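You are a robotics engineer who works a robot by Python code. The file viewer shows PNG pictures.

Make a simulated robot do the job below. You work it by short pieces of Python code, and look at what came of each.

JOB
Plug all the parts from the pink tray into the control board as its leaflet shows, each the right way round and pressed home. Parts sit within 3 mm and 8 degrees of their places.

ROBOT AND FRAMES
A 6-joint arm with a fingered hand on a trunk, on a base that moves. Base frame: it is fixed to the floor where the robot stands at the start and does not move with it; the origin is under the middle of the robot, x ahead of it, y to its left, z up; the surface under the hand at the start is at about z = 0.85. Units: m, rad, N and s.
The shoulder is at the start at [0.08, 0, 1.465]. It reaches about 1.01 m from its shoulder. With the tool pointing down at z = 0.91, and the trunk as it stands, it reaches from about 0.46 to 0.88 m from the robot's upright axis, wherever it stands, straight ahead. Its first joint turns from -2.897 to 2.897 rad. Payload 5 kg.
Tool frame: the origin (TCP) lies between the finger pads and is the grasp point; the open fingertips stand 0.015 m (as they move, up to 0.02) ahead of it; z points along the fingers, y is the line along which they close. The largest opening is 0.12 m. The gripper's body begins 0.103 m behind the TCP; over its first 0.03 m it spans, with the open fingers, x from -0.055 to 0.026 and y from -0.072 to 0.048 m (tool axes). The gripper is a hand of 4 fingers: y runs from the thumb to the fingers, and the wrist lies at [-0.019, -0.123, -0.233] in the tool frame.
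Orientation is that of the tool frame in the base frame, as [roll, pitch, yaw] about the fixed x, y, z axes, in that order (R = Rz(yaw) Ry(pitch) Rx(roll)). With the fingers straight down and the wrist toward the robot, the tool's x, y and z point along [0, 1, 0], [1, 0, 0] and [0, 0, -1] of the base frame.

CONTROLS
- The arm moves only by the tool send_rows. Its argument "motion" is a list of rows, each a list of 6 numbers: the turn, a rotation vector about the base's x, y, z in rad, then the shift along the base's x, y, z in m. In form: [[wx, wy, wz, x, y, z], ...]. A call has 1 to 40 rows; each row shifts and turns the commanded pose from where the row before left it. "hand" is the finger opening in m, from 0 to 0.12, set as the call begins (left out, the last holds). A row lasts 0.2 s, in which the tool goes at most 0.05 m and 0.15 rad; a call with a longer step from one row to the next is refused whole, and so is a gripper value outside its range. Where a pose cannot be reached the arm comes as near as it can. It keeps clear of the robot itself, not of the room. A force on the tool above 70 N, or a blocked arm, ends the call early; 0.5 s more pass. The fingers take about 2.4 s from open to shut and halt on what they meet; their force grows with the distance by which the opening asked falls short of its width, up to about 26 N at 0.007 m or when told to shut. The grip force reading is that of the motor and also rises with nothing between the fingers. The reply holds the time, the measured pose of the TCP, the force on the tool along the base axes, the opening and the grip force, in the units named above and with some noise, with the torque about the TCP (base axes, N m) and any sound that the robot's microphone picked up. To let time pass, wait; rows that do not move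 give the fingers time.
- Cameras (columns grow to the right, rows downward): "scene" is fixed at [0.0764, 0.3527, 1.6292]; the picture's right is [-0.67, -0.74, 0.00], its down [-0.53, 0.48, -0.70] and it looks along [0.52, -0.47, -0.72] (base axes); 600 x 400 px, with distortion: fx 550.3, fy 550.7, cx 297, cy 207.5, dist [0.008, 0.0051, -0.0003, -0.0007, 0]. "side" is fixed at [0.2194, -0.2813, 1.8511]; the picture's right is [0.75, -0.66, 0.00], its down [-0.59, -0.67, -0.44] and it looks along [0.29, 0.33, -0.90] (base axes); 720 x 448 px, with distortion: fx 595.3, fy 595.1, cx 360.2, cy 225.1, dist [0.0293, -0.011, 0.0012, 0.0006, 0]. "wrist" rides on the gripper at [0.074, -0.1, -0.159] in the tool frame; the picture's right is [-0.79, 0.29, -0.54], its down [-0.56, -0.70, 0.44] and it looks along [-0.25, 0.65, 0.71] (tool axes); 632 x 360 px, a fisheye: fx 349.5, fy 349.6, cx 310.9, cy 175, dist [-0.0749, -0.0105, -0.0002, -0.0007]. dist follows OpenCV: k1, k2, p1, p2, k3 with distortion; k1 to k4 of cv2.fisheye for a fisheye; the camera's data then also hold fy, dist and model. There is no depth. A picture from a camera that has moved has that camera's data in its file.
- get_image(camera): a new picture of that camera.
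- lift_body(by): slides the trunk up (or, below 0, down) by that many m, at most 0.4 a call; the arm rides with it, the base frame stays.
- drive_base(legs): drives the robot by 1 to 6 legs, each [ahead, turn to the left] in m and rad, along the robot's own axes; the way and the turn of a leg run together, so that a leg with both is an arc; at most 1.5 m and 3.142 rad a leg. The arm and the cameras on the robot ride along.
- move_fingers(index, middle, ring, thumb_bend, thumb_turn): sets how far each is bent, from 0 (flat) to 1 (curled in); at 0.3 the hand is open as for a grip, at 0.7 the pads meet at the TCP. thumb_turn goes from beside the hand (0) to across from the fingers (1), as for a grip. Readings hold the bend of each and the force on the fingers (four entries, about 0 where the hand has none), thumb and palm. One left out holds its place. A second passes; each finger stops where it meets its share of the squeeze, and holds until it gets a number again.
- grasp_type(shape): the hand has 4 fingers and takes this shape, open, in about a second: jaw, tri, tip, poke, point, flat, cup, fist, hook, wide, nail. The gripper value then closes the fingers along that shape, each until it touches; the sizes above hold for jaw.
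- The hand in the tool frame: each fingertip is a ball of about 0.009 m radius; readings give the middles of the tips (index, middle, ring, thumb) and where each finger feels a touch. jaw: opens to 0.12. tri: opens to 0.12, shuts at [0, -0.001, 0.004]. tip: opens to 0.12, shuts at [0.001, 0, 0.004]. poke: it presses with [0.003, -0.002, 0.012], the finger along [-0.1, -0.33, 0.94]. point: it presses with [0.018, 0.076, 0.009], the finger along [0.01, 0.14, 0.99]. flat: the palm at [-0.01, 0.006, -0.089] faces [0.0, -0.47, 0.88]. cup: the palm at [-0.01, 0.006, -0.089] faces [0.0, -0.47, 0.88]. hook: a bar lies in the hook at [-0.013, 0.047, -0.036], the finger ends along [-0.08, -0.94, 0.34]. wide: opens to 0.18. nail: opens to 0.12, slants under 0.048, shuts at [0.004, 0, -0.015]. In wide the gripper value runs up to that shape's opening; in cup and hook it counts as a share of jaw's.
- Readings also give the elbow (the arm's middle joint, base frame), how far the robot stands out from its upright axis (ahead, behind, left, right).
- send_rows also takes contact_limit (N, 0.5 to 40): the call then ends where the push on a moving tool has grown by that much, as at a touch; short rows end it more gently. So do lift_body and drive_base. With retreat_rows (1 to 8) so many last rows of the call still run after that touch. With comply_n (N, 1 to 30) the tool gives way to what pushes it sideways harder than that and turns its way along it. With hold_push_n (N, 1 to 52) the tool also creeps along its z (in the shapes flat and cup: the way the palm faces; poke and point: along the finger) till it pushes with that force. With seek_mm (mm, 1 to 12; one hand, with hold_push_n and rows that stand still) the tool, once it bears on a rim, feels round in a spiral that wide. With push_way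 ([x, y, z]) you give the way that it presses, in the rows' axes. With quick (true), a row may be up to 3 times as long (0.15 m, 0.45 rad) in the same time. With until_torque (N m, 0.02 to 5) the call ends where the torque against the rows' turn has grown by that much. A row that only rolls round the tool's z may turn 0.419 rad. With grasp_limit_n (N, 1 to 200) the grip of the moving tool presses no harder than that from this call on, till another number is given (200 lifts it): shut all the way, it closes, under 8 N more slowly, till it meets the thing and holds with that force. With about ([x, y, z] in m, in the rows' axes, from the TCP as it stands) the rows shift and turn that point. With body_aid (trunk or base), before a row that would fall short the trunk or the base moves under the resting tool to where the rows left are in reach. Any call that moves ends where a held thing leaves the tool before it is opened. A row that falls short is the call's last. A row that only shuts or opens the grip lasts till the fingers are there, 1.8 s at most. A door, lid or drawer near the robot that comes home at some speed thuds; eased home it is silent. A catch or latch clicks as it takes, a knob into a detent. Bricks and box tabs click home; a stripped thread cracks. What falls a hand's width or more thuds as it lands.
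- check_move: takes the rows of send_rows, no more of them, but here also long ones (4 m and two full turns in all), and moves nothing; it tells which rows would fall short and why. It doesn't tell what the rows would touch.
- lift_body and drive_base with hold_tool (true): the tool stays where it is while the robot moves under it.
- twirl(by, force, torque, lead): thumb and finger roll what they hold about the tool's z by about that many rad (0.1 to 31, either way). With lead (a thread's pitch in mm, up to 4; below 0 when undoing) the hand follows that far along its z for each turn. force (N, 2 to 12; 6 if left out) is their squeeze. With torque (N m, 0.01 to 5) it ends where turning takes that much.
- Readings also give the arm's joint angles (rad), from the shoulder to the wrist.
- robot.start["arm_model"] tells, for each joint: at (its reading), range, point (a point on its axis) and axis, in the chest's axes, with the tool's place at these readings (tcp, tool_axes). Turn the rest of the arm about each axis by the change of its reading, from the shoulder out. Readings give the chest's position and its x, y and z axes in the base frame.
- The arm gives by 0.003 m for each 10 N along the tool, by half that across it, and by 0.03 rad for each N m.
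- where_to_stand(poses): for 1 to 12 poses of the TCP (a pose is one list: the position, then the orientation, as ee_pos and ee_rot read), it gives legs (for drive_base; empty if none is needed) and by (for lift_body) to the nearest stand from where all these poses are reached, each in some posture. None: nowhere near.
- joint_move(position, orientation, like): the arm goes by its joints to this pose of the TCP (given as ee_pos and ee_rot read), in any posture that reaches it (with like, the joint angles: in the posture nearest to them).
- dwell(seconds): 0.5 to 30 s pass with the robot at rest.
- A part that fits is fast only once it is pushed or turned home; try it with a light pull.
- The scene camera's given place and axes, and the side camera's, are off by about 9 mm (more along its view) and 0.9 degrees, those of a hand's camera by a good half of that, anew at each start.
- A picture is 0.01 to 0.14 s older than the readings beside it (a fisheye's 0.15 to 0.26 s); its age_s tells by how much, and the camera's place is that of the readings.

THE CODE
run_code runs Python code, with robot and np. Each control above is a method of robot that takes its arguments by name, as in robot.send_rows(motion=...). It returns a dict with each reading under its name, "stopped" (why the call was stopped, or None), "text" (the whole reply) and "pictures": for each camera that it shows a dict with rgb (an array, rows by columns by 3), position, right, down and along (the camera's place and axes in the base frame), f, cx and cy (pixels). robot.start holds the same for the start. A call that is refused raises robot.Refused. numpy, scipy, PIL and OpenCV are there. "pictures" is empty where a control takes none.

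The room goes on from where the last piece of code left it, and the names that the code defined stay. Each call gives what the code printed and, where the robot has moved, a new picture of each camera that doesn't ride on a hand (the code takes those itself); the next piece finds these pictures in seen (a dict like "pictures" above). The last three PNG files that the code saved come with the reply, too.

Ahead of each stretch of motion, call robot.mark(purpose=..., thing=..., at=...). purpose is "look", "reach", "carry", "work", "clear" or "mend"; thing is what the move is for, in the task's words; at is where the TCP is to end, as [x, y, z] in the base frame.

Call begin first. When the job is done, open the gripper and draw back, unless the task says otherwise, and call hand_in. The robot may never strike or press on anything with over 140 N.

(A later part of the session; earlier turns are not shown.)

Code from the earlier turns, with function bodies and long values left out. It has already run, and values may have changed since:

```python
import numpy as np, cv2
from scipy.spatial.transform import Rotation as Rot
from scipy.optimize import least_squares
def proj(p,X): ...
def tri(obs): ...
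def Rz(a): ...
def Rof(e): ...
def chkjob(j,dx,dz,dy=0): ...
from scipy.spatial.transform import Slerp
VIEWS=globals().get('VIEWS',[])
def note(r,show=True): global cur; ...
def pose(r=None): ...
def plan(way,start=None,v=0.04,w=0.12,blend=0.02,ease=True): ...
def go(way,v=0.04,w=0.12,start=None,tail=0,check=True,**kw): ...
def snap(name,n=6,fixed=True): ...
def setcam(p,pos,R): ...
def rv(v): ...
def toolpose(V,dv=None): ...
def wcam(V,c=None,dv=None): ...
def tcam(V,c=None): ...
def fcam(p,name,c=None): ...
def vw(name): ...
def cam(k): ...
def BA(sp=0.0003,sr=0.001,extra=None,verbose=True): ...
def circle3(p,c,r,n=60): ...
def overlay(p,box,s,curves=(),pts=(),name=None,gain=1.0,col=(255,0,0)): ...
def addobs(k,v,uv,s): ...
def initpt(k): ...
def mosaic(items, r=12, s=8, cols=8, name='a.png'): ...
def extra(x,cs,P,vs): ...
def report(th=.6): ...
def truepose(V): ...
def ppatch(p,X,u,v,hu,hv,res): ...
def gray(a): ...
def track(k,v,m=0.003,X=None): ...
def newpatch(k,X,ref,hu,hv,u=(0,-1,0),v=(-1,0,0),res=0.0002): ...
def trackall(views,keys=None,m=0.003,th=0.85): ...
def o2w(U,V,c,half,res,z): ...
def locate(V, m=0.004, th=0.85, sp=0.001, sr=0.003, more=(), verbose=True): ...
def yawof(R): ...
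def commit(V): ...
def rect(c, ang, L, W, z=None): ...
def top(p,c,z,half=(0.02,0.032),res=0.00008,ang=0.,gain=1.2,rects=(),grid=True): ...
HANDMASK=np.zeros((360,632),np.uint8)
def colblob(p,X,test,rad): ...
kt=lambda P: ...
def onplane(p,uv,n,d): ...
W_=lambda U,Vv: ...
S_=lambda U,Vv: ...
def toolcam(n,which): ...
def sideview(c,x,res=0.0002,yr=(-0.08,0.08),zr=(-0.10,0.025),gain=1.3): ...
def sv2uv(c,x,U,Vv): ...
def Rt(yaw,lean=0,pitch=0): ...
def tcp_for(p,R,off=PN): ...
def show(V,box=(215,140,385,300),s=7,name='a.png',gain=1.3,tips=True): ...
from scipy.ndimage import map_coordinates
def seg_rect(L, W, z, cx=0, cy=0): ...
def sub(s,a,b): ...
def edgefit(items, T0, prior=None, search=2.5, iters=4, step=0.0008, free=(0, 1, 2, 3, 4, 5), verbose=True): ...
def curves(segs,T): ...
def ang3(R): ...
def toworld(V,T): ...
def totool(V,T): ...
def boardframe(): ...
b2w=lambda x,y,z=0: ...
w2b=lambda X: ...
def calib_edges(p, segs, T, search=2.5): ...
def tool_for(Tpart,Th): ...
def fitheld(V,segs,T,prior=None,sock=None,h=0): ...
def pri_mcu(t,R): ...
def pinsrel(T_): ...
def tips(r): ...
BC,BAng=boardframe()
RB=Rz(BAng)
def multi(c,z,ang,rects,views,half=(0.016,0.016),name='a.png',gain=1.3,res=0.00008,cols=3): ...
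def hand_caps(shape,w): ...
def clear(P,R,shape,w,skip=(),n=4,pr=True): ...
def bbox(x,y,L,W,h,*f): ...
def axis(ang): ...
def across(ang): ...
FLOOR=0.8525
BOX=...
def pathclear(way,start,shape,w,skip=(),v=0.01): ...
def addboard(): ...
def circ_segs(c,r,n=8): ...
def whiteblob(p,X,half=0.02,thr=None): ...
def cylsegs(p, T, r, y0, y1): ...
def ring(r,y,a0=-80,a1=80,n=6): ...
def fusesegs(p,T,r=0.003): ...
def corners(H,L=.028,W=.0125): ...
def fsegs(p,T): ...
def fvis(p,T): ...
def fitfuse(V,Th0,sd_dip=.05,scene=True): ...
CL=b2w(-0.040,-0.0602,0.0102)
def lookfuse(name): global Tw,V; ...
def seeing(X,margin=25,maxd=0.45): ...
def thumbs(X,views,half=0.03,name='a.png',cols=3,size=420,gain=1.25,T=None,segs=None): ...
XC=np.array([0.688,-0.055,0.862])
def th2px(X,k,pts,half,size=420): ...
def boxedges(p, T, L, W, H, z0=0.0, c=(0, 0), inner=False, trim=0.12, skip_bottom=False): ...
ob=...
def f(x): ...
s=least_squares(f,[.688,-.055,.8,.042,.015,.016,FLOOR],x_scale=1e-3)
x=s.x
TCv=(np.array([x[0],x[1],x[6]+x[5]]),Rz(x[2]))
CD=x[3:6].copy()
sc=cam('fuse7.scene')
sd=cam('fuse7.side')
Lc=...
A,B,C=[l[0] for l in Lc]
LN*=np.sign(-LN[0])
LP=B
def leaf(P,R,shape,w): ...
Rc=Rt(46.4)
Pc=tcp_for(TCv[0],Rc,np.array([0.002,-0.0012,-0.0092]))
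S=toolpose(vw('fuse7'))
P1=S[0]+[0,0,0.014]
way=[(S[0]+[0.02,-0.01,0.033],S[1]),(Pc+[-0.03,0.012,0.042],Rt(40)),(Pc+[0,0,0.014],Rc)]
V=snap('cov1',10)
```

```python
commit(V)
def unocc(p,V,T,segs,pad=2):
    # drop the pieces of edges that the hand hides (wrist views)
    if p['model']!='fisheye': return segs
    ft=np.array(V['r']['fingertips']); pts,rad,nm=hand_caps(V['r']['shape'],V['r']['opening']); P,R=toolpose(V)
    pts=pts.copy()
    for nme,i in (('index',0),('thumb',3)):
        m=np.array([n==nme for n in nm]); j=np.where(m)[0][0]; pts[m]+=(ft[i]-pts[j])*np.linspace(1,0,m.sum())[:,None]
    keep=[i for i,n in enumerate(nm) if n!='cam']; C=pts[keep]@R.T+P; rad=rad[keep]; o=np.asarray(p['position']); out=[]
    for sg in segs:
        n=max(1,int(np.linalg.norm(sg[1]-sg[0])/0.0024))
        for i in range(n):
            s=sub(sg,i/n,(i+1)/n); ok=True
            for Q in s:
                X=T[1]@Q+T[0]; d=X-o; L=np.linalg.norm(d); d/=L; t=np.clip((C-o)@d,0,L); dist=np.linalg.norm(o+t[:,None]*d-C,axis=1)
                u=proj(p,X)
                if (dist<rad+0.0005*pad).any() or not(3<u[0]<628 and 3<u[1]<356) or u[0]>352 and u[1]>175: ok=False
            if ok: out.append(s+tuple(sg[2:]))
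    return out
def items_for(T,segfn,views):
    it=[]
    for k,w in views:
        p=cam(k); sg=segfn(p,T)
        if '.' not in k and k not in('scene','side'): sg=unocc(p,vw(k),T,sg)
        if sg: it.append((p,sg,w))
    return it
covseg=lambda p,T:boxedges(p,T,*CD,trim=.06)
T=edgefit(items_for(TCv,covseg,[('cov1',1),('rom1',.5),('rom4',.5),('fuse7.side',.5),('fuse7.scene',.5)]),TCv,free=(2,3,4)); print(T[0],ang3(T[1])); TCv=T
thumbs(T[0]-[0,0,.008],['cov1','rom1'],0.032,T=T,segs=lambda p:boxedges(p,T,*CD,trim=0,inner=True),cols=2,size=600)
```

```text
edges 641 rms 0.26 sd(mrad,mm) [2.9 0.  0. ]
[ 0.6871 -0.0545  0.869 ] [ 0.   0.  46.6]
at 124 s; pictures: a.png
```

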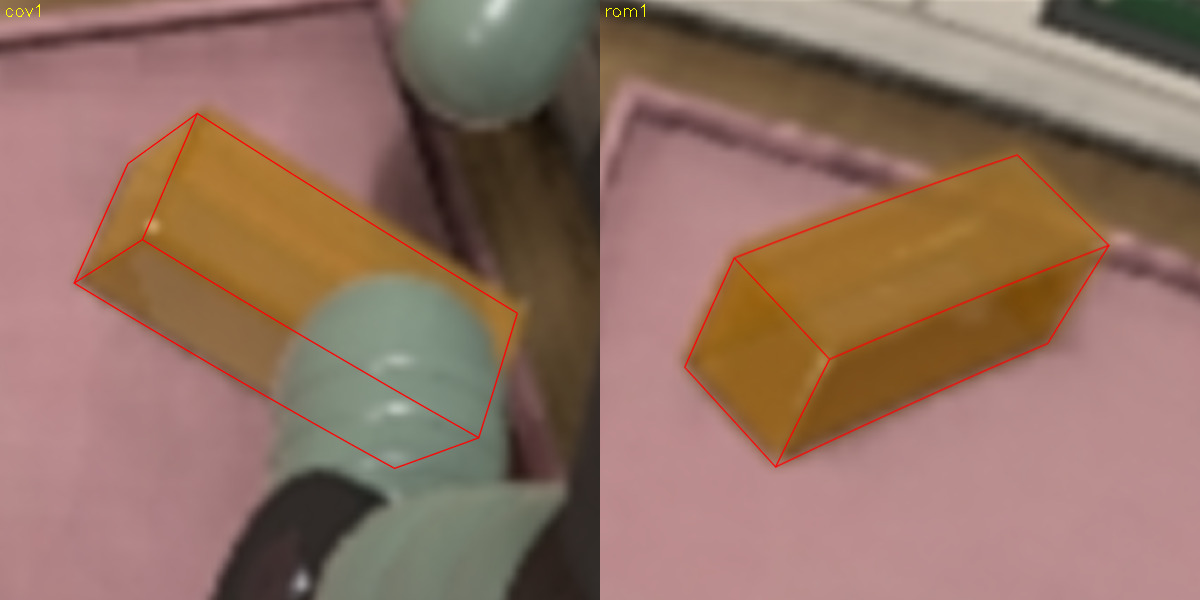

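```python
src='''
def hidden(k,X,pad=0.001):
    p=cam(k); u=proj(p,X); H,W=p['f32'].shape[:2]; bad=(u[:,0]<4)|(u[:,0]>W-5)|(u[:,1]<4)|(u[:,1]>H-5)
    V=vw(k.split('.')[0]) if k not in('scene','side') else VIEWS[0]
    if V['r']['shape'] not in('nail','tip'):
        return bad|(HANDMASK[np.clip(u[:,1].astype(int),0,359),np.clip(u[:,0].astype(int),0,631)]>0) if p['model']=='fisheye' else bad
    ft=np.array(V['r']['fingertips']); pts,rad,nm=hand_caps(V['r']['shape'],V['r']['opening']); P,R=toolpose(V); pts=pts.copy()
    for nme,i in (('index',0),('thumb',3)):
        m=np.array([n==nme for n in nm]); j=np.where(m)[0][0]; pts[m]+=(ft[i]-pts[j])*np.linspace(1,0,m.sum())[:,None]
    keep=[i for i,n in enumerate(nm) if n!='cam' or p['model']!='fisheye']; C=pts[keep]@R.T+P; rad=rad[keep]; o=np.asarray(p['position'])
    d=X-o; L=np.linalg.norm(d,axis=1); d=d/L[:,None]; t=np.clip(d@(C-o).T,0,L[:,None]); dist=np.linalg.norm(o+t[...,None]*d[:,None]-C,axis=2)
    bad|=(dist<rad+pad).any(1)
    if p['model']=='fisheye': bad|=(u[:,0]>350)&(u[:,1]>215)
    return bad
def shapefit(views,segfn,T0,d0,dsd,free=(2,3,4),prior=None,search=2.5,iters=4,step=0.0007,verbose=True):
    # segfn(p,T,d) -> segments in the part frame
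    t,R=np.array(T0[0],float),T0[1].copy(); d=np.array(d0,float); d00=d.copy(); dsd=np.array(dsd,float)+1e-7; free=list(free); nf=len(free)
    for it in range(iters):
        G=[]; Tv=(t.copy(),R.copy())
        for k,wt in views:
            p=cam(k); im=p['f32']; segs=segfn(p,Tv,d); M=[]
            for si,sg in enumerate(segs):
                A_,B_=sg[:2]; n=max(1,int(np.linalg.norm(B_-A_)/step)); fr=(np.arange(n)+.5)/n; Xm=A_+fr[:,None]*(B_-A_); Xw=Xm@R.T+t
                U=proj(p,Xw); Tn=proj(p,(Xm+(B_-A_)*1e-3)@R.T+t)-U; Tn/=np.linalg.norm(Tn,axis=1,keepdims=True); N=np.c_[-Tn[:,1],Tn[:,0]]
                sr=search if it<2 else min(search,1.5); s=np.arange(-sr-.5,sr+.51,.125); bad=hidden(k,Xw)
                for f_,u,nn,tt,b in zip(fr,U,N,Tn,bad):
                    if b: continue
                    q=u+s[:,None]*nn; pr=np.mean([np.stack([map_coordinates(im[...,c],[q[:,1]+kk*tt[1],q[:,0]+kk*tt[0]],order=1) for c in range(3)],1) for kk in(-.7,0,.7)],0)
                    dd=pr[8:]-pr[:-8]; g=np.linalg.norm(dd,axis=1); j=g.argmax()
                    if j==0 or j==len(g)-1 or g[j]<5: continue
                    lo=hi=j
                    while lo>0 and g[lo-1]>.6*g[j]: lo-=1
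                    while hi<len(g)-1 and g[hi+1]>.6*g[j]: hi+=1
                    ww=g[lo:hi+1]-.6*g[j]; so=(ww*s[4:-4][lo:hi+1]).sum()/ww.sum(); M.append((si,f_,*(u+so*nn),*nn))
            if M: G.append((k,p,wt,np.array(M),len(segs)))
        def mk(x):
            y=np.zeros(6); y[free]=x[:nf]; return t+y[3:],rv(y[:3])@R,d+x[nf:]
        def res(x,pri=True):
            tt,RR,dd=mk(x); e=[]
            for k,p,wt,M,ns in G:
                sg=segfn(p,Tv,dd)
                if len(sg)!=ns: sg=segfn(p,Tv,d)
                A_=np.array([s[0] for s in sg])[M[:,0].astype(int)]; B_=np.array([s[1] for s in sg])[M[:,0].astype(int)]
                e.append(((proj(p,(A_+M[:,1:2]*(B_-A_))@RR.T+tt)-M[:,2:4])*M[:,4:6]).sum(1)*wt/.35)
            if not pri: return e
            e=np.concatenate(e); e=e/(1+(e/1.5)**2)**.25*.5
            return np.r_[e,(dd-d00)/dsd,prior(tt,RR,dd) if prior else []]
        s_=least_squares(res,np.zeros(nf+len(d)),x_scale=1e-3); E=res(s_.x,False); t,R,d=mk(s_.x)
    sd=np.sqrt(np.diag(np.linalg.pinv(s_.jac.T@s_.jac)))
    if verbose: print('fit',np.round(t,4),ang3(R),'d',np.round(d*1000,1),'sd',np.round(sd*1000,1),[(g[0],len(e),round(float(np.sqrt((e**2).mean())*.35/g[2]),2)) for g,e in zip(G,E)])
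    return (t,R),d
'''
open('lib9.py','w').write(src); exec(src)
# part frame: origin at the middle of the underside
covseg=lambda p,T,d:boxedges(p,T,d[0],d[1],d[2],z0=d[2],trim=.06)
TCv,CD=shapefit([('cov1',1),('rom1',.7),('rom4',.7),('in2b',.5),('fuse7.side',.5),('fuse7.scene',.5),('cov1.scene',.5)],covseg,(np.array([.6871,-.0545,FLOOR]),TCv[1]),CD,[.002]*3)
thumbs(TCv[0]+[0,0,.008],['cov1','rom1'],0.032,T=TCv,segs=lambda p:boxedges(p,TCv,*CD,z0=CD[2],trim=0,inner=True),cols=2,size=600)
```

```text
fit [ 0.6872 -0.0544  0.8525] [ 0.   0.  46.3] d [42.  16.5 17.9] sd [3.9 0.1 0.1 0.2 0.1 0.2] [('cov1', 122, 0.24), ('rom1', 183, 0.22), ('rom4', 183, 0.27), ('in2b', 170, 0.3), ('fuse7.side', 186, 0.55), ('fuse7.scene', 177, 0.51), ('cov1.scene', 154, 0.4)]
at 124 s; pictures: a.png
```

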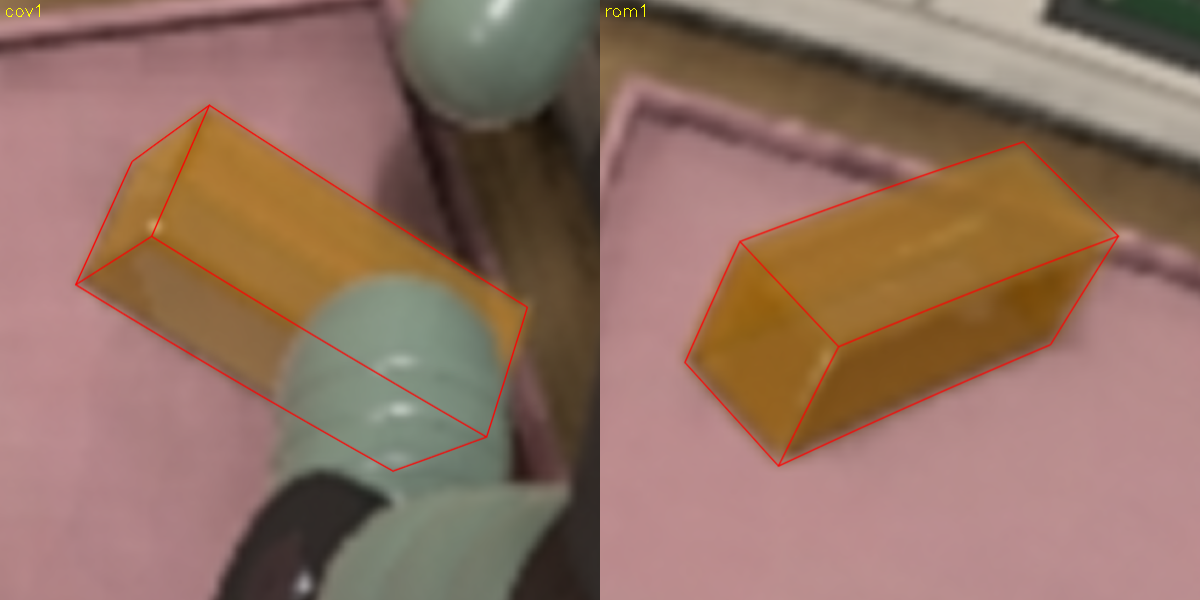

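```python
Rc=Rt(46.3); Pc=tcp_for(TCv[0]+[0,0,0.0175],Rc,np.array([0.002,-0.0018,-0.0094])); S=toolpose(V)
r=go([(Pc+[0,0,0.005],Rc),(Pc,Rc)],v=0.005,start=S,tail=1)
r=note(robot.send_rows(motion=[[0.]*6]*3,hand=0.0,grasp_limit_n=6)); tips(r)
V=snap('cov2',10); locate(V); print('aim',Pc)
T2,_=shapefit([('cov2',1),('cov2.scene',.4)],covseg,TCv,CD,[0]*3); Thc=totool(V,T2); print('in tool',Thc[0]*1000,ang3(Thc[1]))
thumbs(T2[0]+[0,0,.008],['cov2','cov2.scene'],0.032,T=T2,segs=lambda p:boxedges(p,T2,*CD,z0=CD[2],trim=0,inner=True),cols=2,size=600)
```

```text
t 125.4 stop None pos [0.6905, -0.0574, 0.8624] rot [3.142, 0.003, 2.374] F [-0.2, 0.6, 0.3] M [-0.01, 0.02, -0.01] open 0.0218 grip 0.0 ff [0.1, 0.0, 0.0, 0.1, 0.0, 0.1]
t 127.1 stop None pos [0.6909, -0.0571, 0.8618] rot [-3.14, 0.003, 2.372] F [0.4, -0.2, 1.4] M [0.03, 0.0, -0.02] open 0.0088 grip 6.0 ff [5.0, 0.0, 0.0, 0.0, 5.1, 0.0]
   tips [0.0044, 0.0113, -0.0144] [0.003, -0.0186, -0.0154] touch [[-0.0005, 0.0048, -0.0072], None, None, [-0.0019, -0.0121, -0.0076]] mean [-0.25, -0.02, 0.59] heard None
cov2 marks 5 / 5 rms 0.19 pos [ 0.6898 -0.0553  0.8614] yaw 46.21 | vis-ee [-1.1  1.8 -0.4] [1.2 0.2 5.3] | vis-cam [-0.1 -0.7  1.6  0.   2.  -1.2]
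aim [ 0.6899 -0.0545  0.8606]
fit [ 0.6853 -0.0558  0.8525] [ 0.   0.  50.2] d [42.  16.5 17.9] sd [7.3 0.1 0.1 0.  0.  0. ] [('cov2', 85, 0.39), ('cov2.scene', 112, 0.41)]
in tool [ 2.95   -3.4414  8.902 ] [-179.9    0.1   86. ]
at 127 s; pictures: scene, side, a.png
```

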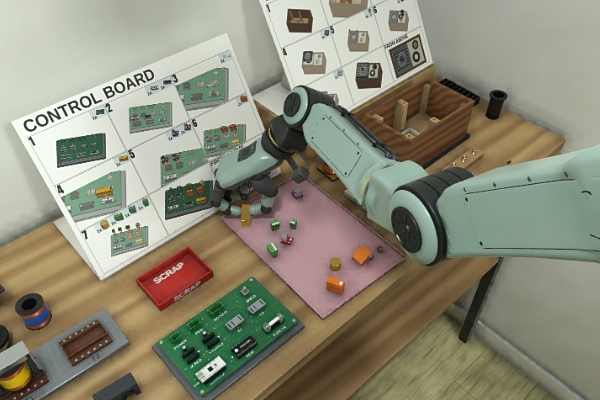

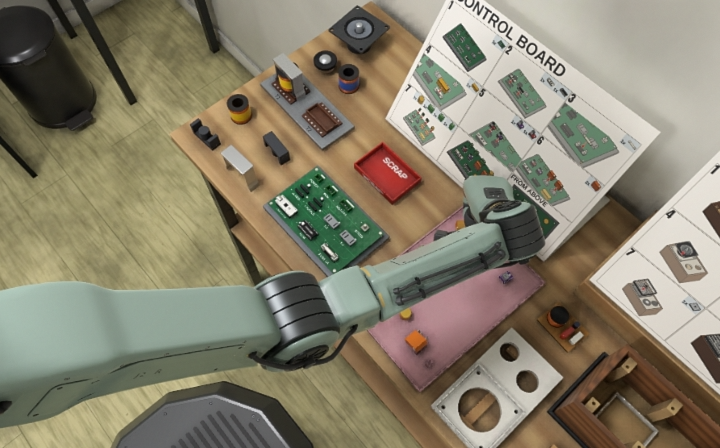

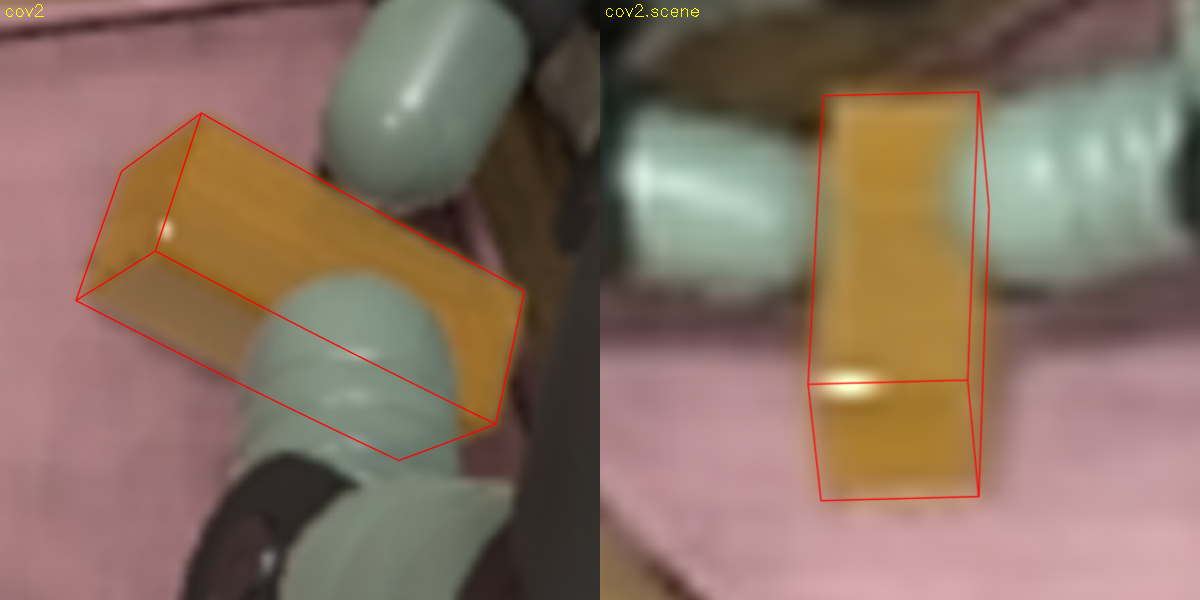

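```python
def floorprior(L,W):
    K=np.array([(sx*W/2,sy*L/2,0) for sx in(1,-1) for sy in(1,-1)])
    return lambda t,R,d: np.r_[((K@R.T+t)[:,2].min()-FLOOR)/.0002]
T3,_=shapefit([('cov2',1),('cov2.scene',.5)],covseg,T2,CD,[0]*3,free=range(6),prior=floorprior(CD[0],CD[1])); Thc=totool(V,T3); print('in tool',Thc[0]*1000,ang3(Thc[1]), ang3(Rz(-np.radians(46.2))@T3[1]))
S=toolpose(V); P1=S[0]+[-0.004,0,0.022]
robot.mark(purpose='carry',thing='fuse cover',at=[float(x) for x in CL+[0,-0.003,0]])
r=go([(S[0]+[0,0,0.008],S[1]),(P1,S[1])],v=0.008,start=S,tail=3); tips(r)
V=snap('cov3',10); locate(V)
def heldprior(V,Th,sp=.001,sr=.06):
    t0,R0_=toworld(V,Th); return lambda t,R,d: np.r_[(t-t0)/sp,Rot.from_matrix(R@R0_.T).as_rotvec()/sr]
T4,_=shapefit([('cov3',1),('cov3.scene',.5)],covseg,toworld(V,Thc),CD,[0]*3,free=range(6),prior=heldprior(V,Thc)); Th4=totool(V,T4); print('in tool',Th4[0]*1000,ang3(Th4[1]), ang3(Rz(-np.radians(46.2))@T4[1]))
thumbs(T4[0]+[0,0,.008],['cov3','cov3.scene'],0.032,T=T4,segs=lambda p:boxedges(p,T4,*CD,z0=CD[2],trim=0,inner=True),cols=2,size=600)
```

```text
fit [ 0.6837 -0.0568  0.8536] [ 1.   5.2 50.5] d [42.  16.5 17.9] sd [19.3 14.3 10.2  0.3  0.2  0.3  0.   0.   0. ] [('cov2', 94, 0.35), ('cov2.scene', 126, 0.56)]
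in tool [ 3.4327 -5.2785  7.7596] [-178.9   -5.2   85.7] [1.  5.2 4.3]
t 128.9 stop None pos [0.6887, -0.0556, 0.8847] rot [-3.14, 0.001, 2.373] F [-0.6, 0.0, -0.5] M [-0.04, -0.03, 0.01] open 0.0089 grip 5.7 ff [4.8, 0.1, 0.0, 0.0, 4.8, 0.1]
   tips [0.0044, 0.0113, -0.0144] [0.003, -0.0186, -0.0154] touch [[-0.0004, 0.0058, -0.0071], None, None, [-0.0019, -0.0121, -0.0068]] mean [-0.27, -0.24, -0.02] heard None
cov3 marks 11 / 11 rms 0.16 pos [ 0.6866 -0.0546  0.8833] yaw 46.17 | vis-ee [-2.1  1.  -1.4] [ 1.2 -1.8  3.7] | vis-cam [ 0.8  0.4  1.1 -1.3  1.2 -0.1]
fit [ 0.6826 -0.0549  0.8747] [-0.9 -3.9 49.8] d [42.  16.5 17.9] sd [12.8 15.2  9.8  0.3  0.2  0.4  0.   0.   0. ] [('cov3', 95, 0.17), ('cov3.scene', 129, 0.19)]
in tool [ 2.7346 -2.9533  8.5636] [179.2   3.9  86.4] [-0.9 -3.9  3.6]
at 129 s; pictures: scene, side, a.png
```

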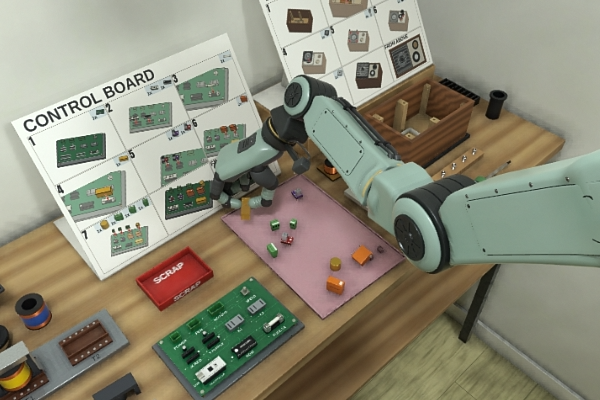

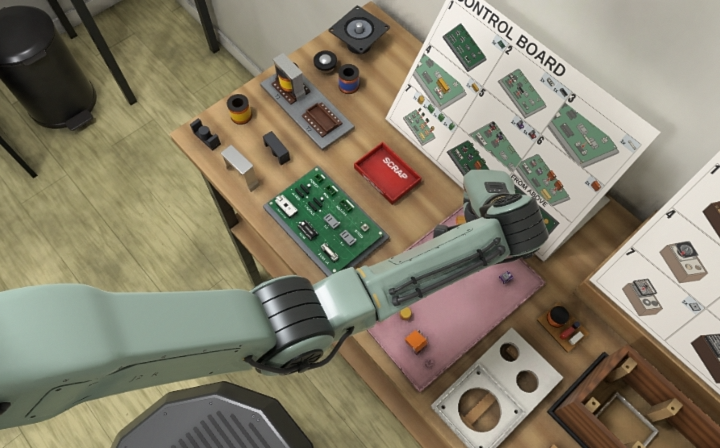

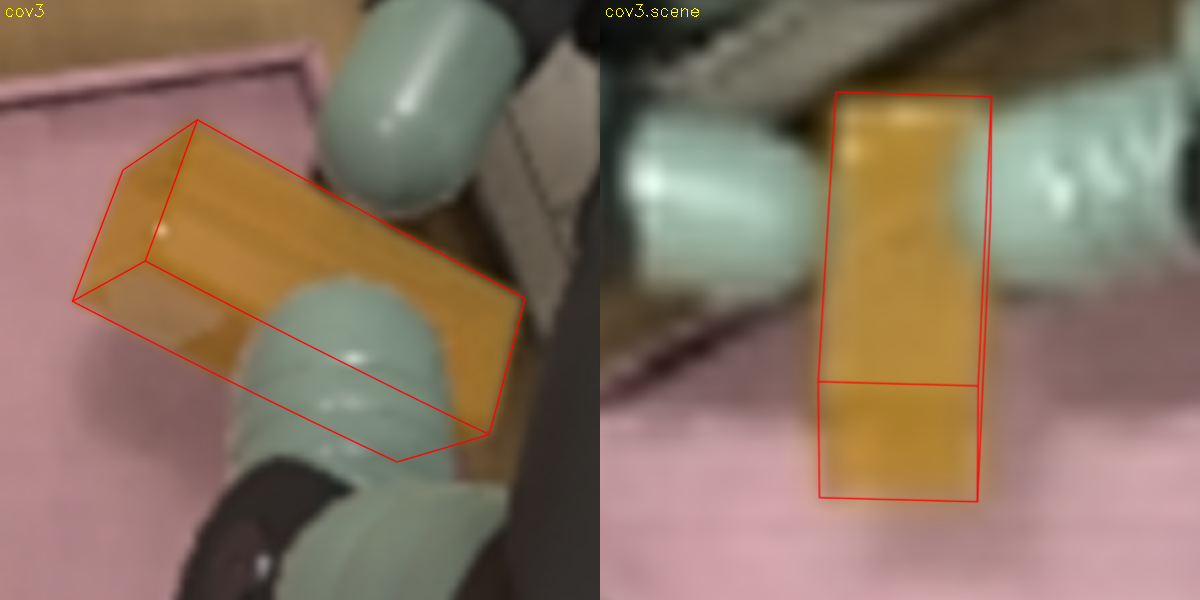

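```python
Thc=Th4; BOX.pop('cover',None)
CV=b2w(-0.040,-0.0602,0.0)
Pg,Rg=tool_for((CV+[0,0,0.0175],RB),Thc); print(Pg,yawof(Rg),ang3(Rg))
S=toolpose(V)
way=[(S[0]+[-0.03,0.012,0.022],Rt(42)),(Pg+[0.03,-0.015,0.014],Rg),(Pg+[0.003,-0.001,0.007],Rg),(Pg,Rg)]
pathclear(way,S,'nail',0.009); clear(Pg-[0,0,0.0175],Rg,'nail',0.009,n=6)
robot.mark(purpose='carry',thing='fuse cover',at=[float(x) for x in Pg-[0,0,0.0175]])
r=go(way,v=0.028,w=0.1,start=S,tail=4); tips(r)
def lookheld(name,segfn,D,Th,goal,half=0.03,dz=0.008,draw=None,views=('','.scene'),sp=.001,sr=.06,extra_segs=None):
    global V
    V=snap(name,12); locate(V)
    T,_=shapefit([(name+s,1 if s=='' else .5) for s in views],segfn,toworld(V,Th),D,[0]*len(D),free=range(6),prior=heldprior(V,Th,sp,sr)); Tn=totool(V,T)
    print('in tool',np.round(Tn[0]*1000,1),ang3(Tn[1]),'was',np.round(Th[0]*1000,1),ang3(Th[1]),'| part-goal mm',np.round(goal[1].T@(T[0]-goal[0])*1000,1),ang3(goal[1].T@T[1]))
    thumbs(T[0]+[0,0,dz],[name,name+'.scene'],half,T=T,segs=lambda p:(draw or segfn)(p,T,D),cols=2,size=600,name='a.png')
    thumbs(T[0]+[0,0,dz],[name,name+'.scene'],half,cols=2,size=600,name='b.png')
    return T,Tn
covdraw=lambda p,T,d:boxedges(p,T,*d,z0=d[2],trim=0,inner=True)
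T,Tn=lookheld('cov4',covseg,CD,Thc,(CV,RB),0.035,draw=covdraw)
```

```text
[0.4594 0.0623 0.8966] -3.0580433860149134 [-176.    -0.6   86.9]
path: least room at [0.4594 0.0623 0.8966] [(18.9, 's_fuseR', 'inail'), (19.1, 's_fuseL', 'tnail')]
[(4.9, 's_fuseL', 'tnail'), (6.7, 's_fuseR', 'tnail'), (7.8, 's_K2', 'index'), (12.7, 'board', 'index'), (16.0, 's_shaft', 'index'), (24.7, 's_pot', 'index')]
t 132.2 stop None pos [0.4599, 0.0622, 0.8987] rot [-3.069, -0.013, 1.514] F [0.5, 0.3, 0.9] M [0.03, 0.04, 0.01] open 0.0088 grip 6.2 ff [4.8, 0.0, 0.0, 0.0, 4.8, 0.0]
   tips [0.0044, 0.0113, -0.0144] [0.003, -0.0186, -0.0154] touch [[-0.0002, 0.0049, -0.0069], None, None, [-0.002, -0.0121, -0.0065]] mean [0.03, -0.29, -0.34] heard None
cov4 marks 19 / 19 rms 0.09 pos [0.459  0.0622 0.8977] yaw -3.06 | vis-ee [-0.9  0.  -1. ] [-0.9  0.2  2.5] | vis-cam [-0.3 -0.  -0.9 -0.6 -0.6 -0.3]
fit [0.4551 0.0655 0.8895] [-1.7  1.4 -0.1] d [42.  16.5 17.9] sd [15.9 18.7 10.1  0.4  0.3  0.9  0.   0.   0. ] [('cov4', 91, 0.2)]
in tool [ 2.9 -3.5  8.5] [177.4   2.8  87. ] was [ 2.7 -3.   8.6] [179.2   3.9  86.4] | part-goal mm [-0.9  0.2 18.8] [-1.7  1.4 -0.6]
at 132 s; pictures: scene, side, a.png, b.png
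```

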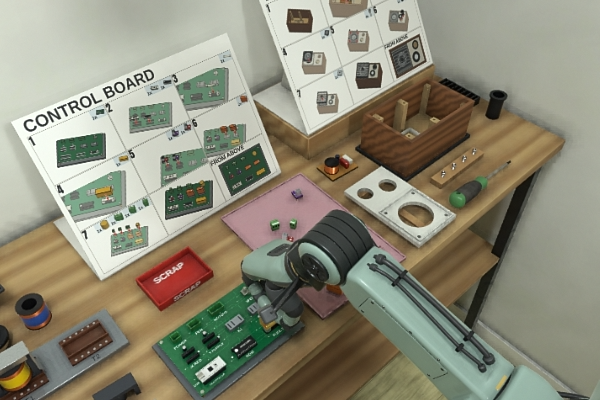

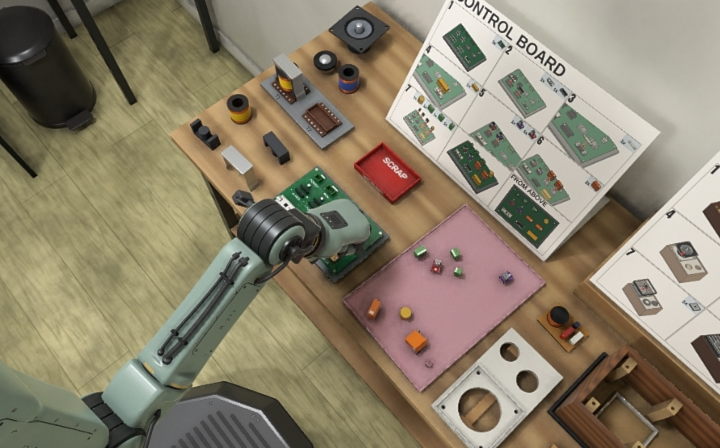

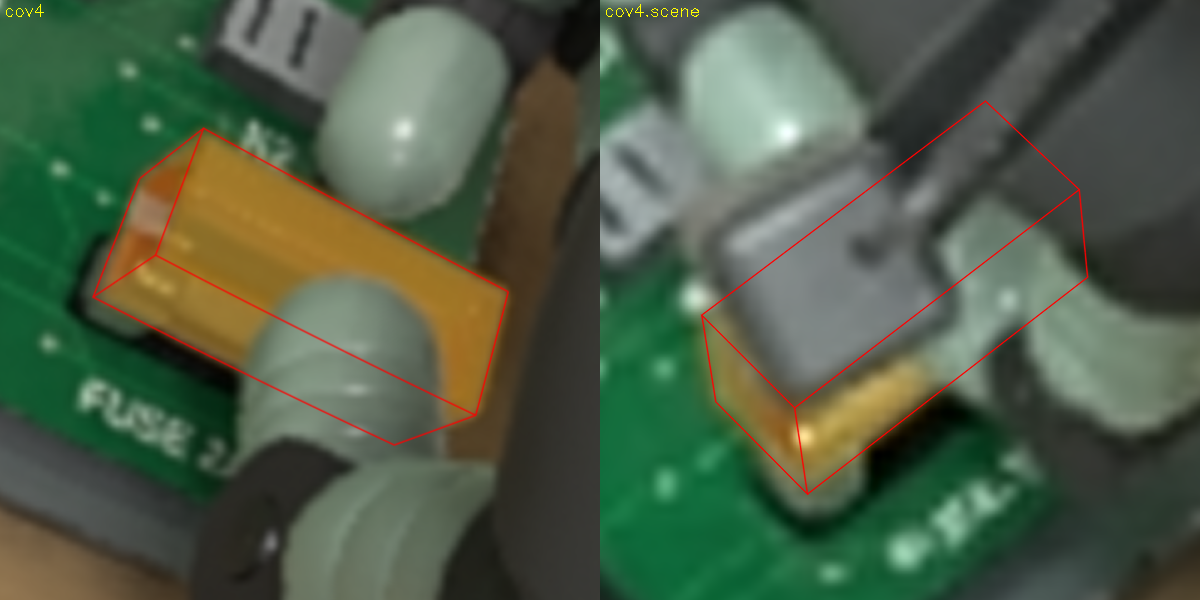

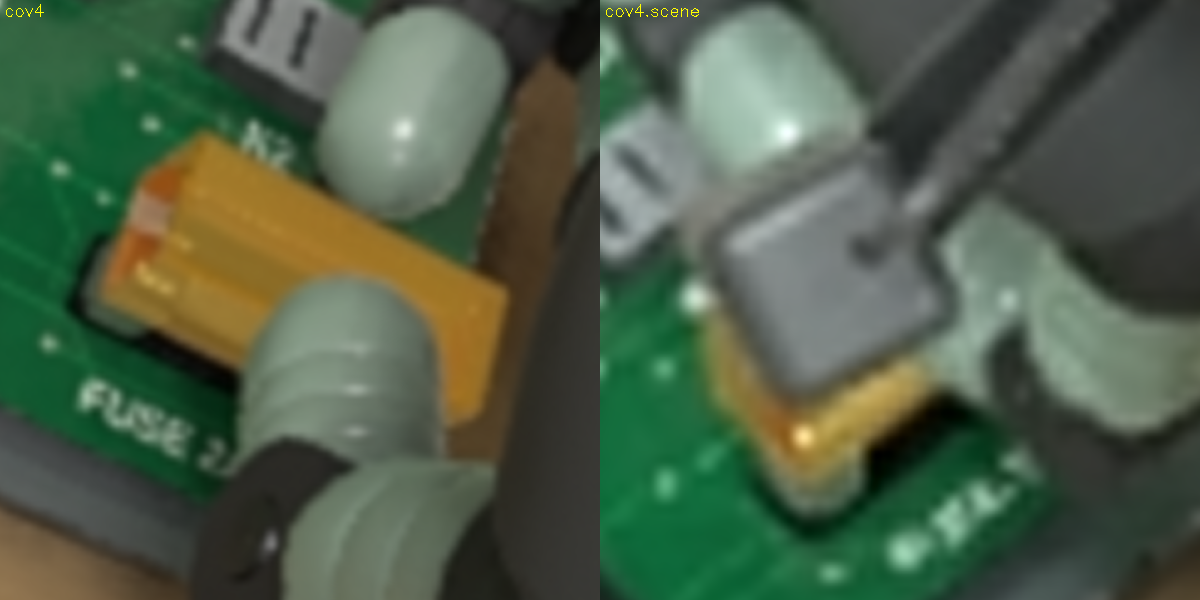

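```python
commit(V)
Thc=((Thc[0]+Tn[0])/2,Slerp([0,1],Rot.from_matrix(np.array([Thc[1],Tn[1]])))(0.5).as_matrix())
rows=[[0,0,0,0.0006,-0.0001,-0.002]]+[[0,0,0,0,0,-0.0015]]*12+[[0.]*6]*3
r=note(robot.send_rows(motion=rows,contact_limit=3.5)); tips(r); print(r['text'][:200])
T,Tn=lookheld('cov5',covseg,CD,Thc,(CV,RB),0.035,draw=covdraw)
```

```text
t 135.3 stop stopped in row 13: the force on the tool changed by as much as was asked; the commanded pose now lies on the row's line, as far along as the tool got pos [0.4617, 0.0613, 0.8811] rot [-3.069, -0.013, 1.514] F [0.3, 0.7, 0.4] M [0.02, 0.0, 0.0] open 0.0089 grip 6.2 ff [5.2, 0.1, 0.0, 0.0, 5.2, 0.1]
   tips [0.0052, 0.0113, -0.0136] [0.003, -0.0186, -0.0154] touch [[0.0, 0.0051, -0.0072], None, None, [-0.0015, -0.0112, -0.0073]] mean None heard None
clock: 135.3
ee_pos: [0.4617, 0.0613, 0.8811]
ee_rot: [-3.069, -0.013, 1.514]
contact_force: [0.3, 0.7, 0.4]
moment: [0.02, 0.0, 0.0]
opening: 0.0089
grip_force: 6.2
shape: nail
bend: [0.74, 1.0, 1.0,
cov5 marks 18 / 18 rms 0.10 pos [0.4597 0.0615 0.8804] yaw -3.07 | vis-ee [-2.   0.2 -0.7] [-0.6  1.1  2.3] | vis-cam [ 0.2 -0.1  1.1 -0.3  0.8  0. ]
fit [0.456  0.0656 0.8722] [ 1.3  0.8 -0.1] d [42.  16.5 17.9] sd [16.8 17.9 10.1  0.3  0.3  0.9  0.   0.   0. ] [('cov5', 97, 0.23)]
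in tool [ 3.8 -3.3  8.5] [-179.6    3.4   87. ] was [ 2.8 -3.2  8.5] [178.3   3.3  86.7] | part-goal mm [-0.   0.3  1.5] [ 1.3  0.8 -0.7]
at 135 s; pictures: scene, side, a.png, b.png
```

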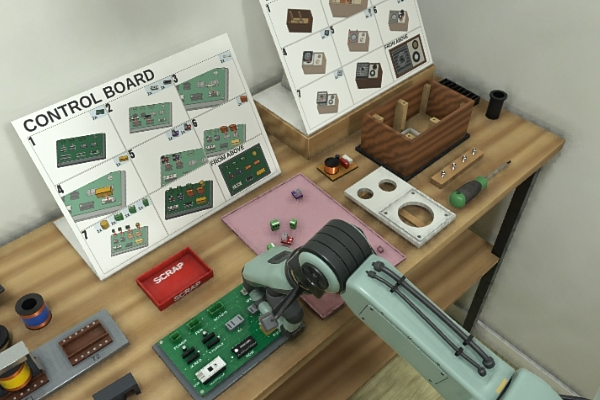

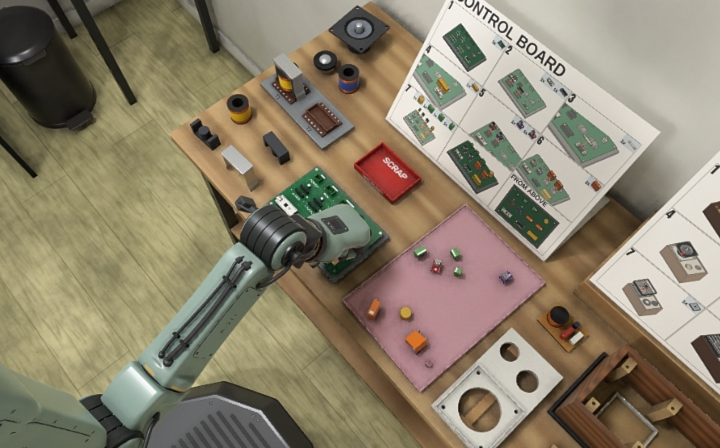

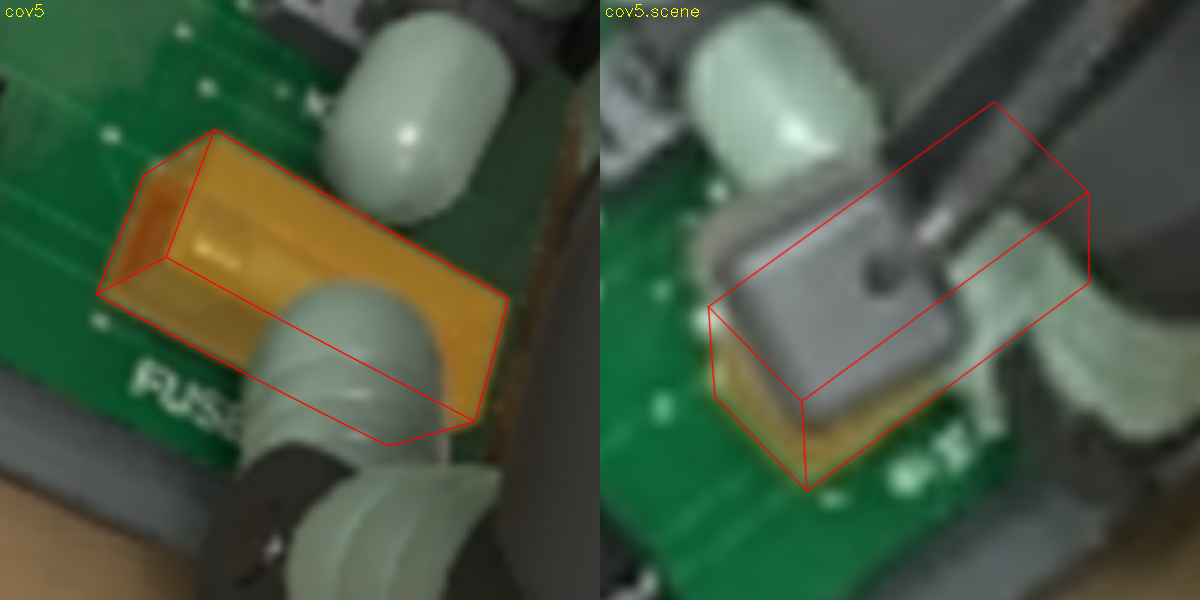

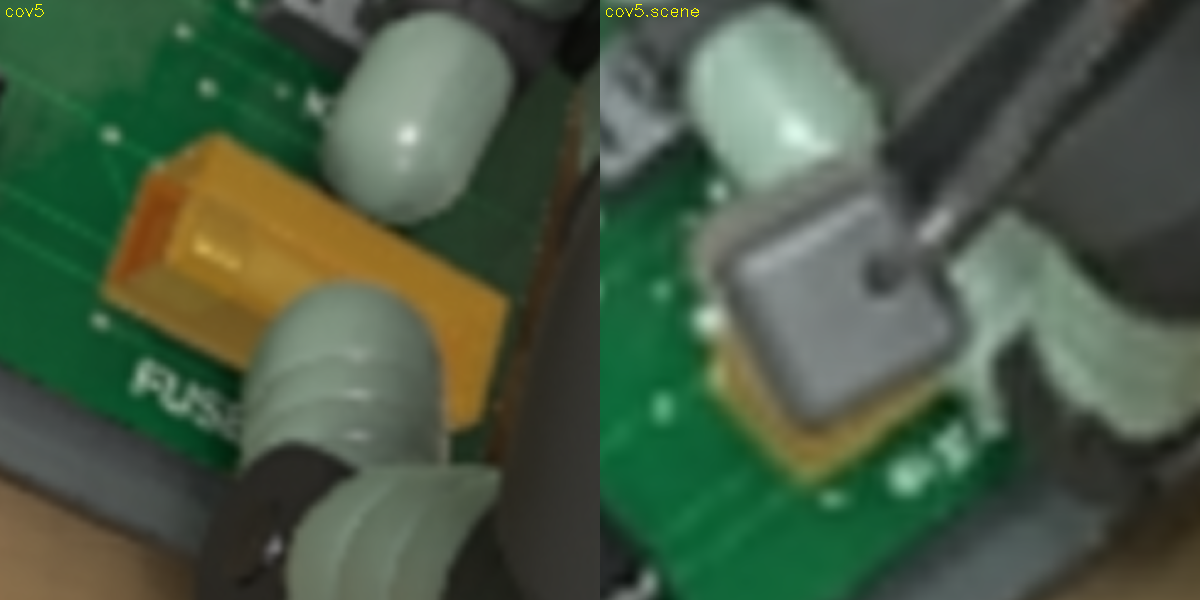

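```python
robot.mark(purpose='work',thing='fuse cover',at=[float(x) for x in toolpose(V)[0]-[0,0,0.002]])
r=note(robot.send_rows(motion=[[0,0,0,0,0,-0.001]]*5+[[0.]*6]*2,hand=0.0,grasp_limit_n=10,contact_limit=11)); tips(r)
T,Tn=lookheld('cov6',covseg,CD,Tn,(CV,RB),0.035,draw=covdraw)
```

```text
t 136.8 stop None pos [0.4607, 0.0627, 0.8792] rot [-3.071, -0.014, 1.515] F [-1.7, 3.2, 8.3] M [-0.02, 0.05, -0.01] open 0.0073 grip 10.2 ff [11.2, 0.1, 0.0, 0.0, 13.7, 0.1]
   tips [0.0052, 0.0113, -0.0136] [0.003, -0.0186, -0.0154] touch [[-0.0003, 0.0037, -0.0074], None, None, [-0.0016, -0.0131, -0.0062]] mean [-2.14, 2.76, 8.83] heard snap
cov6 marks 18 / 18 rms 0.09 pos [0.4598 0.0626 0.8797] yaw -2.97 | vis-ee [-0.9 -0.1  0.5] [-1.  -1.   3.1] | vis-cam [ 0.4  0.9 -2.6 -0.7  1.  -0.7]
fit [0.4556 0.0663 0.8717] [-0.2 -0.6 -0. ] d [42.  16.5 17.9] sd [15.9 16.7  9.8  0.3  0.3  0.9  0.   0.   0. ] [('cov6', 98, 0.19)]
in tool [ 3.3 -3.8  8.4] [178.9   4.5  87. ] was [ 3.8 -3.3  8.5] [-179.6    3.4   87. ] | part-goal mm [-0.4  1.   0.9] [-0.2 -0.6 -0.5]
at 137 s; pictures: scene, side, a.png, b.png
```

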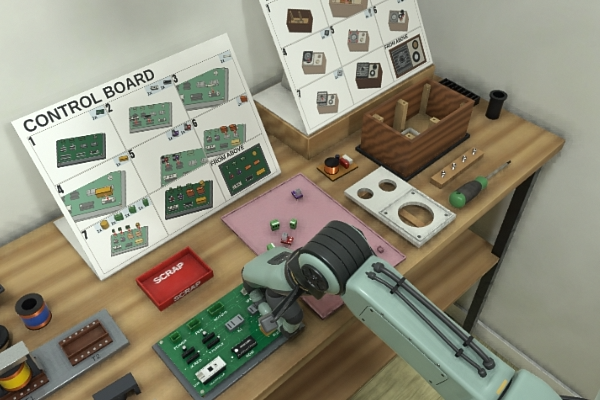

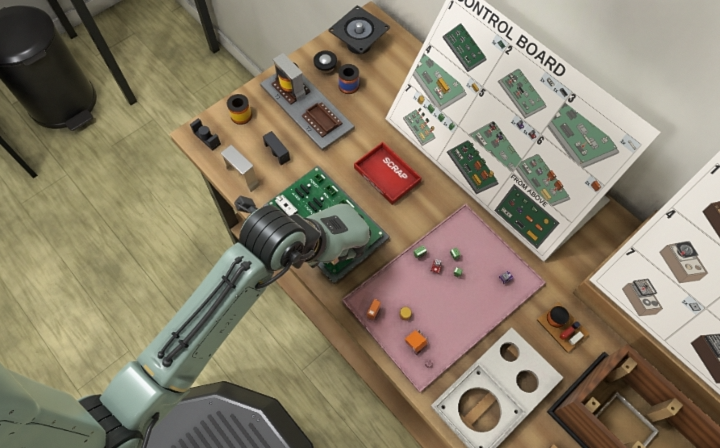

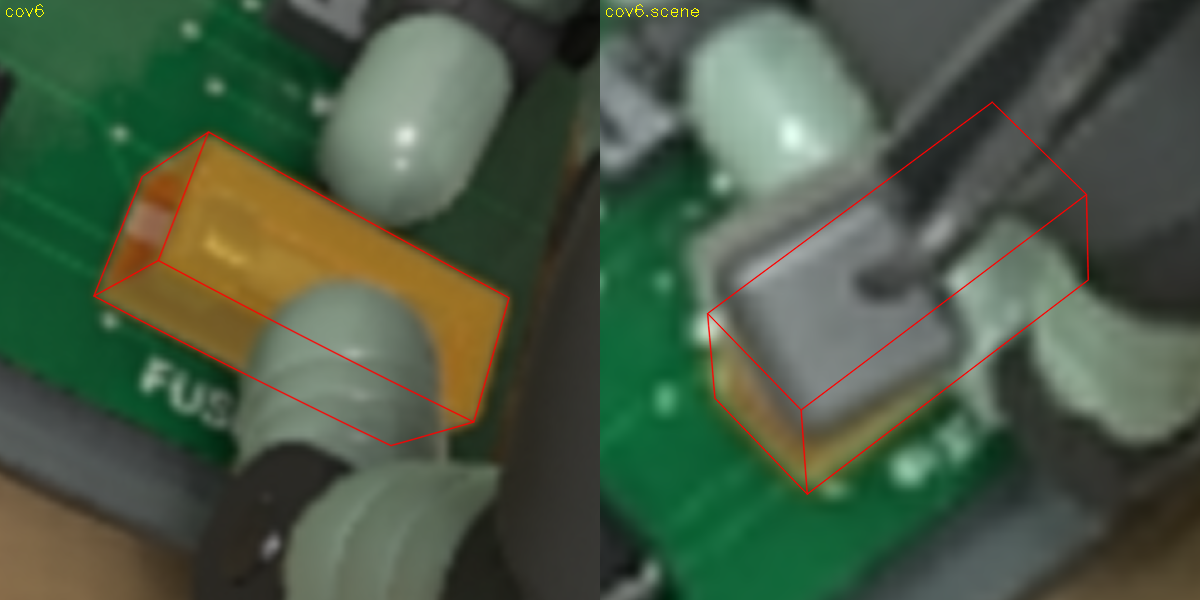

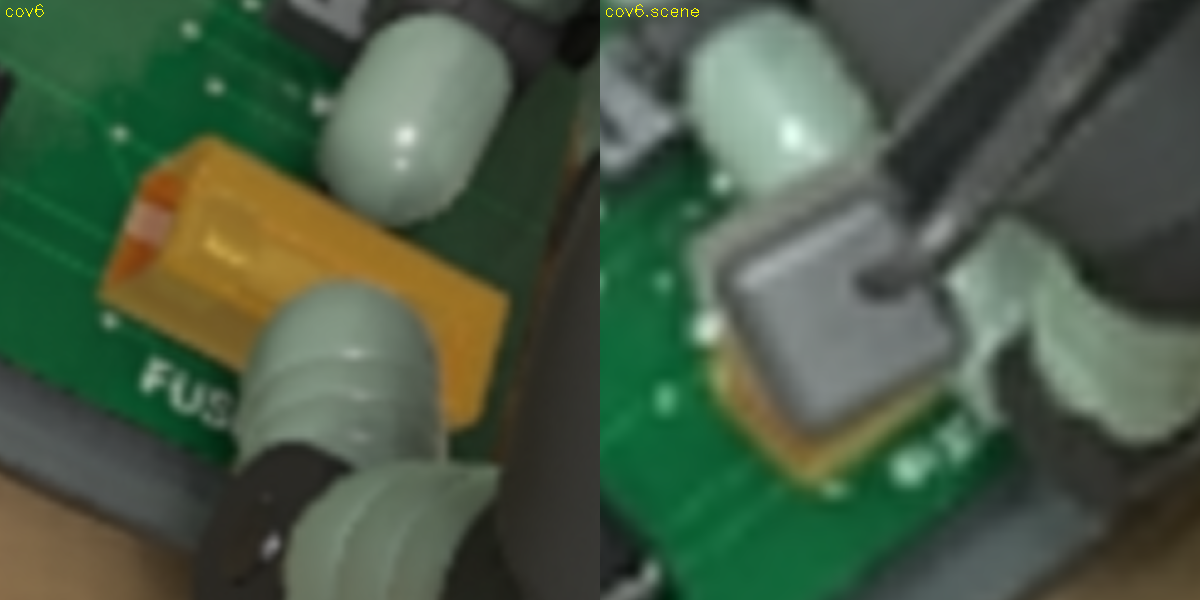

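```python
BOX['s_cover']=bbox(-0.040,-0.0602,0.042,0.0165,0.018); BOX.pop('s_fuseL',None); BOX.pop('s_fuseR',None)
XR=np.array([0.5845,-0.0748,0.8625]); XP=np.array([0.664,-0.1688,0.8625])
print(seeing(XR,12,0.3)); print(seeing(XP,12,0.36)); print(seeing(b2w(0.003,0.032,0.008),12,0.3))
thumbs(XR+[0,0,.002],['cov1','cov3','rom1','fuse3','cov6.scene','cov6.side'],0.02,'a.png')
thumbs(XP+[0,0,.002],['fuse1','fuse3','rom4','in2b','cov6.scene','cov6.side'],0.02,'b.png')
multi(b2w(0.003,0.051),BC[2]+0.0085,np.degrees(BAng),[(0.0203,0.0127,0,0.019),(0.0203,0.0127,0,-0.019)],['b1','b15','rom5','cov4'],half=(0.018,0.036),name='c.png',res=0.00011,gain=1.8,cols=2)
```

```text
[('mcu_pre', 0.287, (289, 71)), ('mcu_grip', 0.289, (289, 70)), ('mcu_pre2', 0.294, (318, 87)), ('mcu_t2', 0.294, (318, 87)), ('mcu_t3', 0.297, (316, 90)), ('mcu_t4', 0.295, (317, 88)), ('mcu_t5', 0.289, (304, 101)), ('mcu_n1', 0.275, (325, 59)), ('mcu_n2', 0.275, (326, 60)), ('mcu_n3', 0.278, (322, 61)), ('mcu_n4', 0.278, (322, 61)), ('rom1', 0.205, (248, 168)), ('rom2', 0.197, (261, 157)), ('rom3', 0.197, (261, 157)), ('rom4', 0.207, (253, 167)), ('fuse1', 0.297, (190, 72)), ('fuse2', 0.275, (239, 23)), ('fuse3', 0.274, (252, 33)), ('fuse4', 0.273, (250, 34)), ('fuse5', 0.29, (231, 48)), ('cov1', 0.172, (143, 331)), ('cov2', 0.161, (146, 330)), ('cov3', 0.183, (149, 331))]
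[('rom1', 0.293, (355, 104)), ('rom2', 0.289, (366, 96)), ('rom3', 0.287, (367, 94)), ('rom4', 0.293, (360, 102)), ('fuse2', 0.345, (353, 47)), ('fuse3', 0.347, (363, 56)), ('fuse4', 0.346, (362, 57)), ('fuse5', 0.358, (342, 65))]
[('mcu_up', 0.297, (14, 26)), ('b1', 0.224, (232, 152)), ('b15', 0.242, (270, 204)), ('rom5', 0.214, (284, 166)), ('rom6', 0.208, (290, 161)), ('rom7', 0.208, (289, 160)), ('fuse6', 0.214, (194, 116)), ('fuse7', 0.207, (199, 110)), ('cov4', 0.226, (193, 131)), ('cov5', 0.211, (198, 117)), ('cov6', 0.211, (200, 117))]
at 137 s; pictures: a.png, b.png, c.png
```

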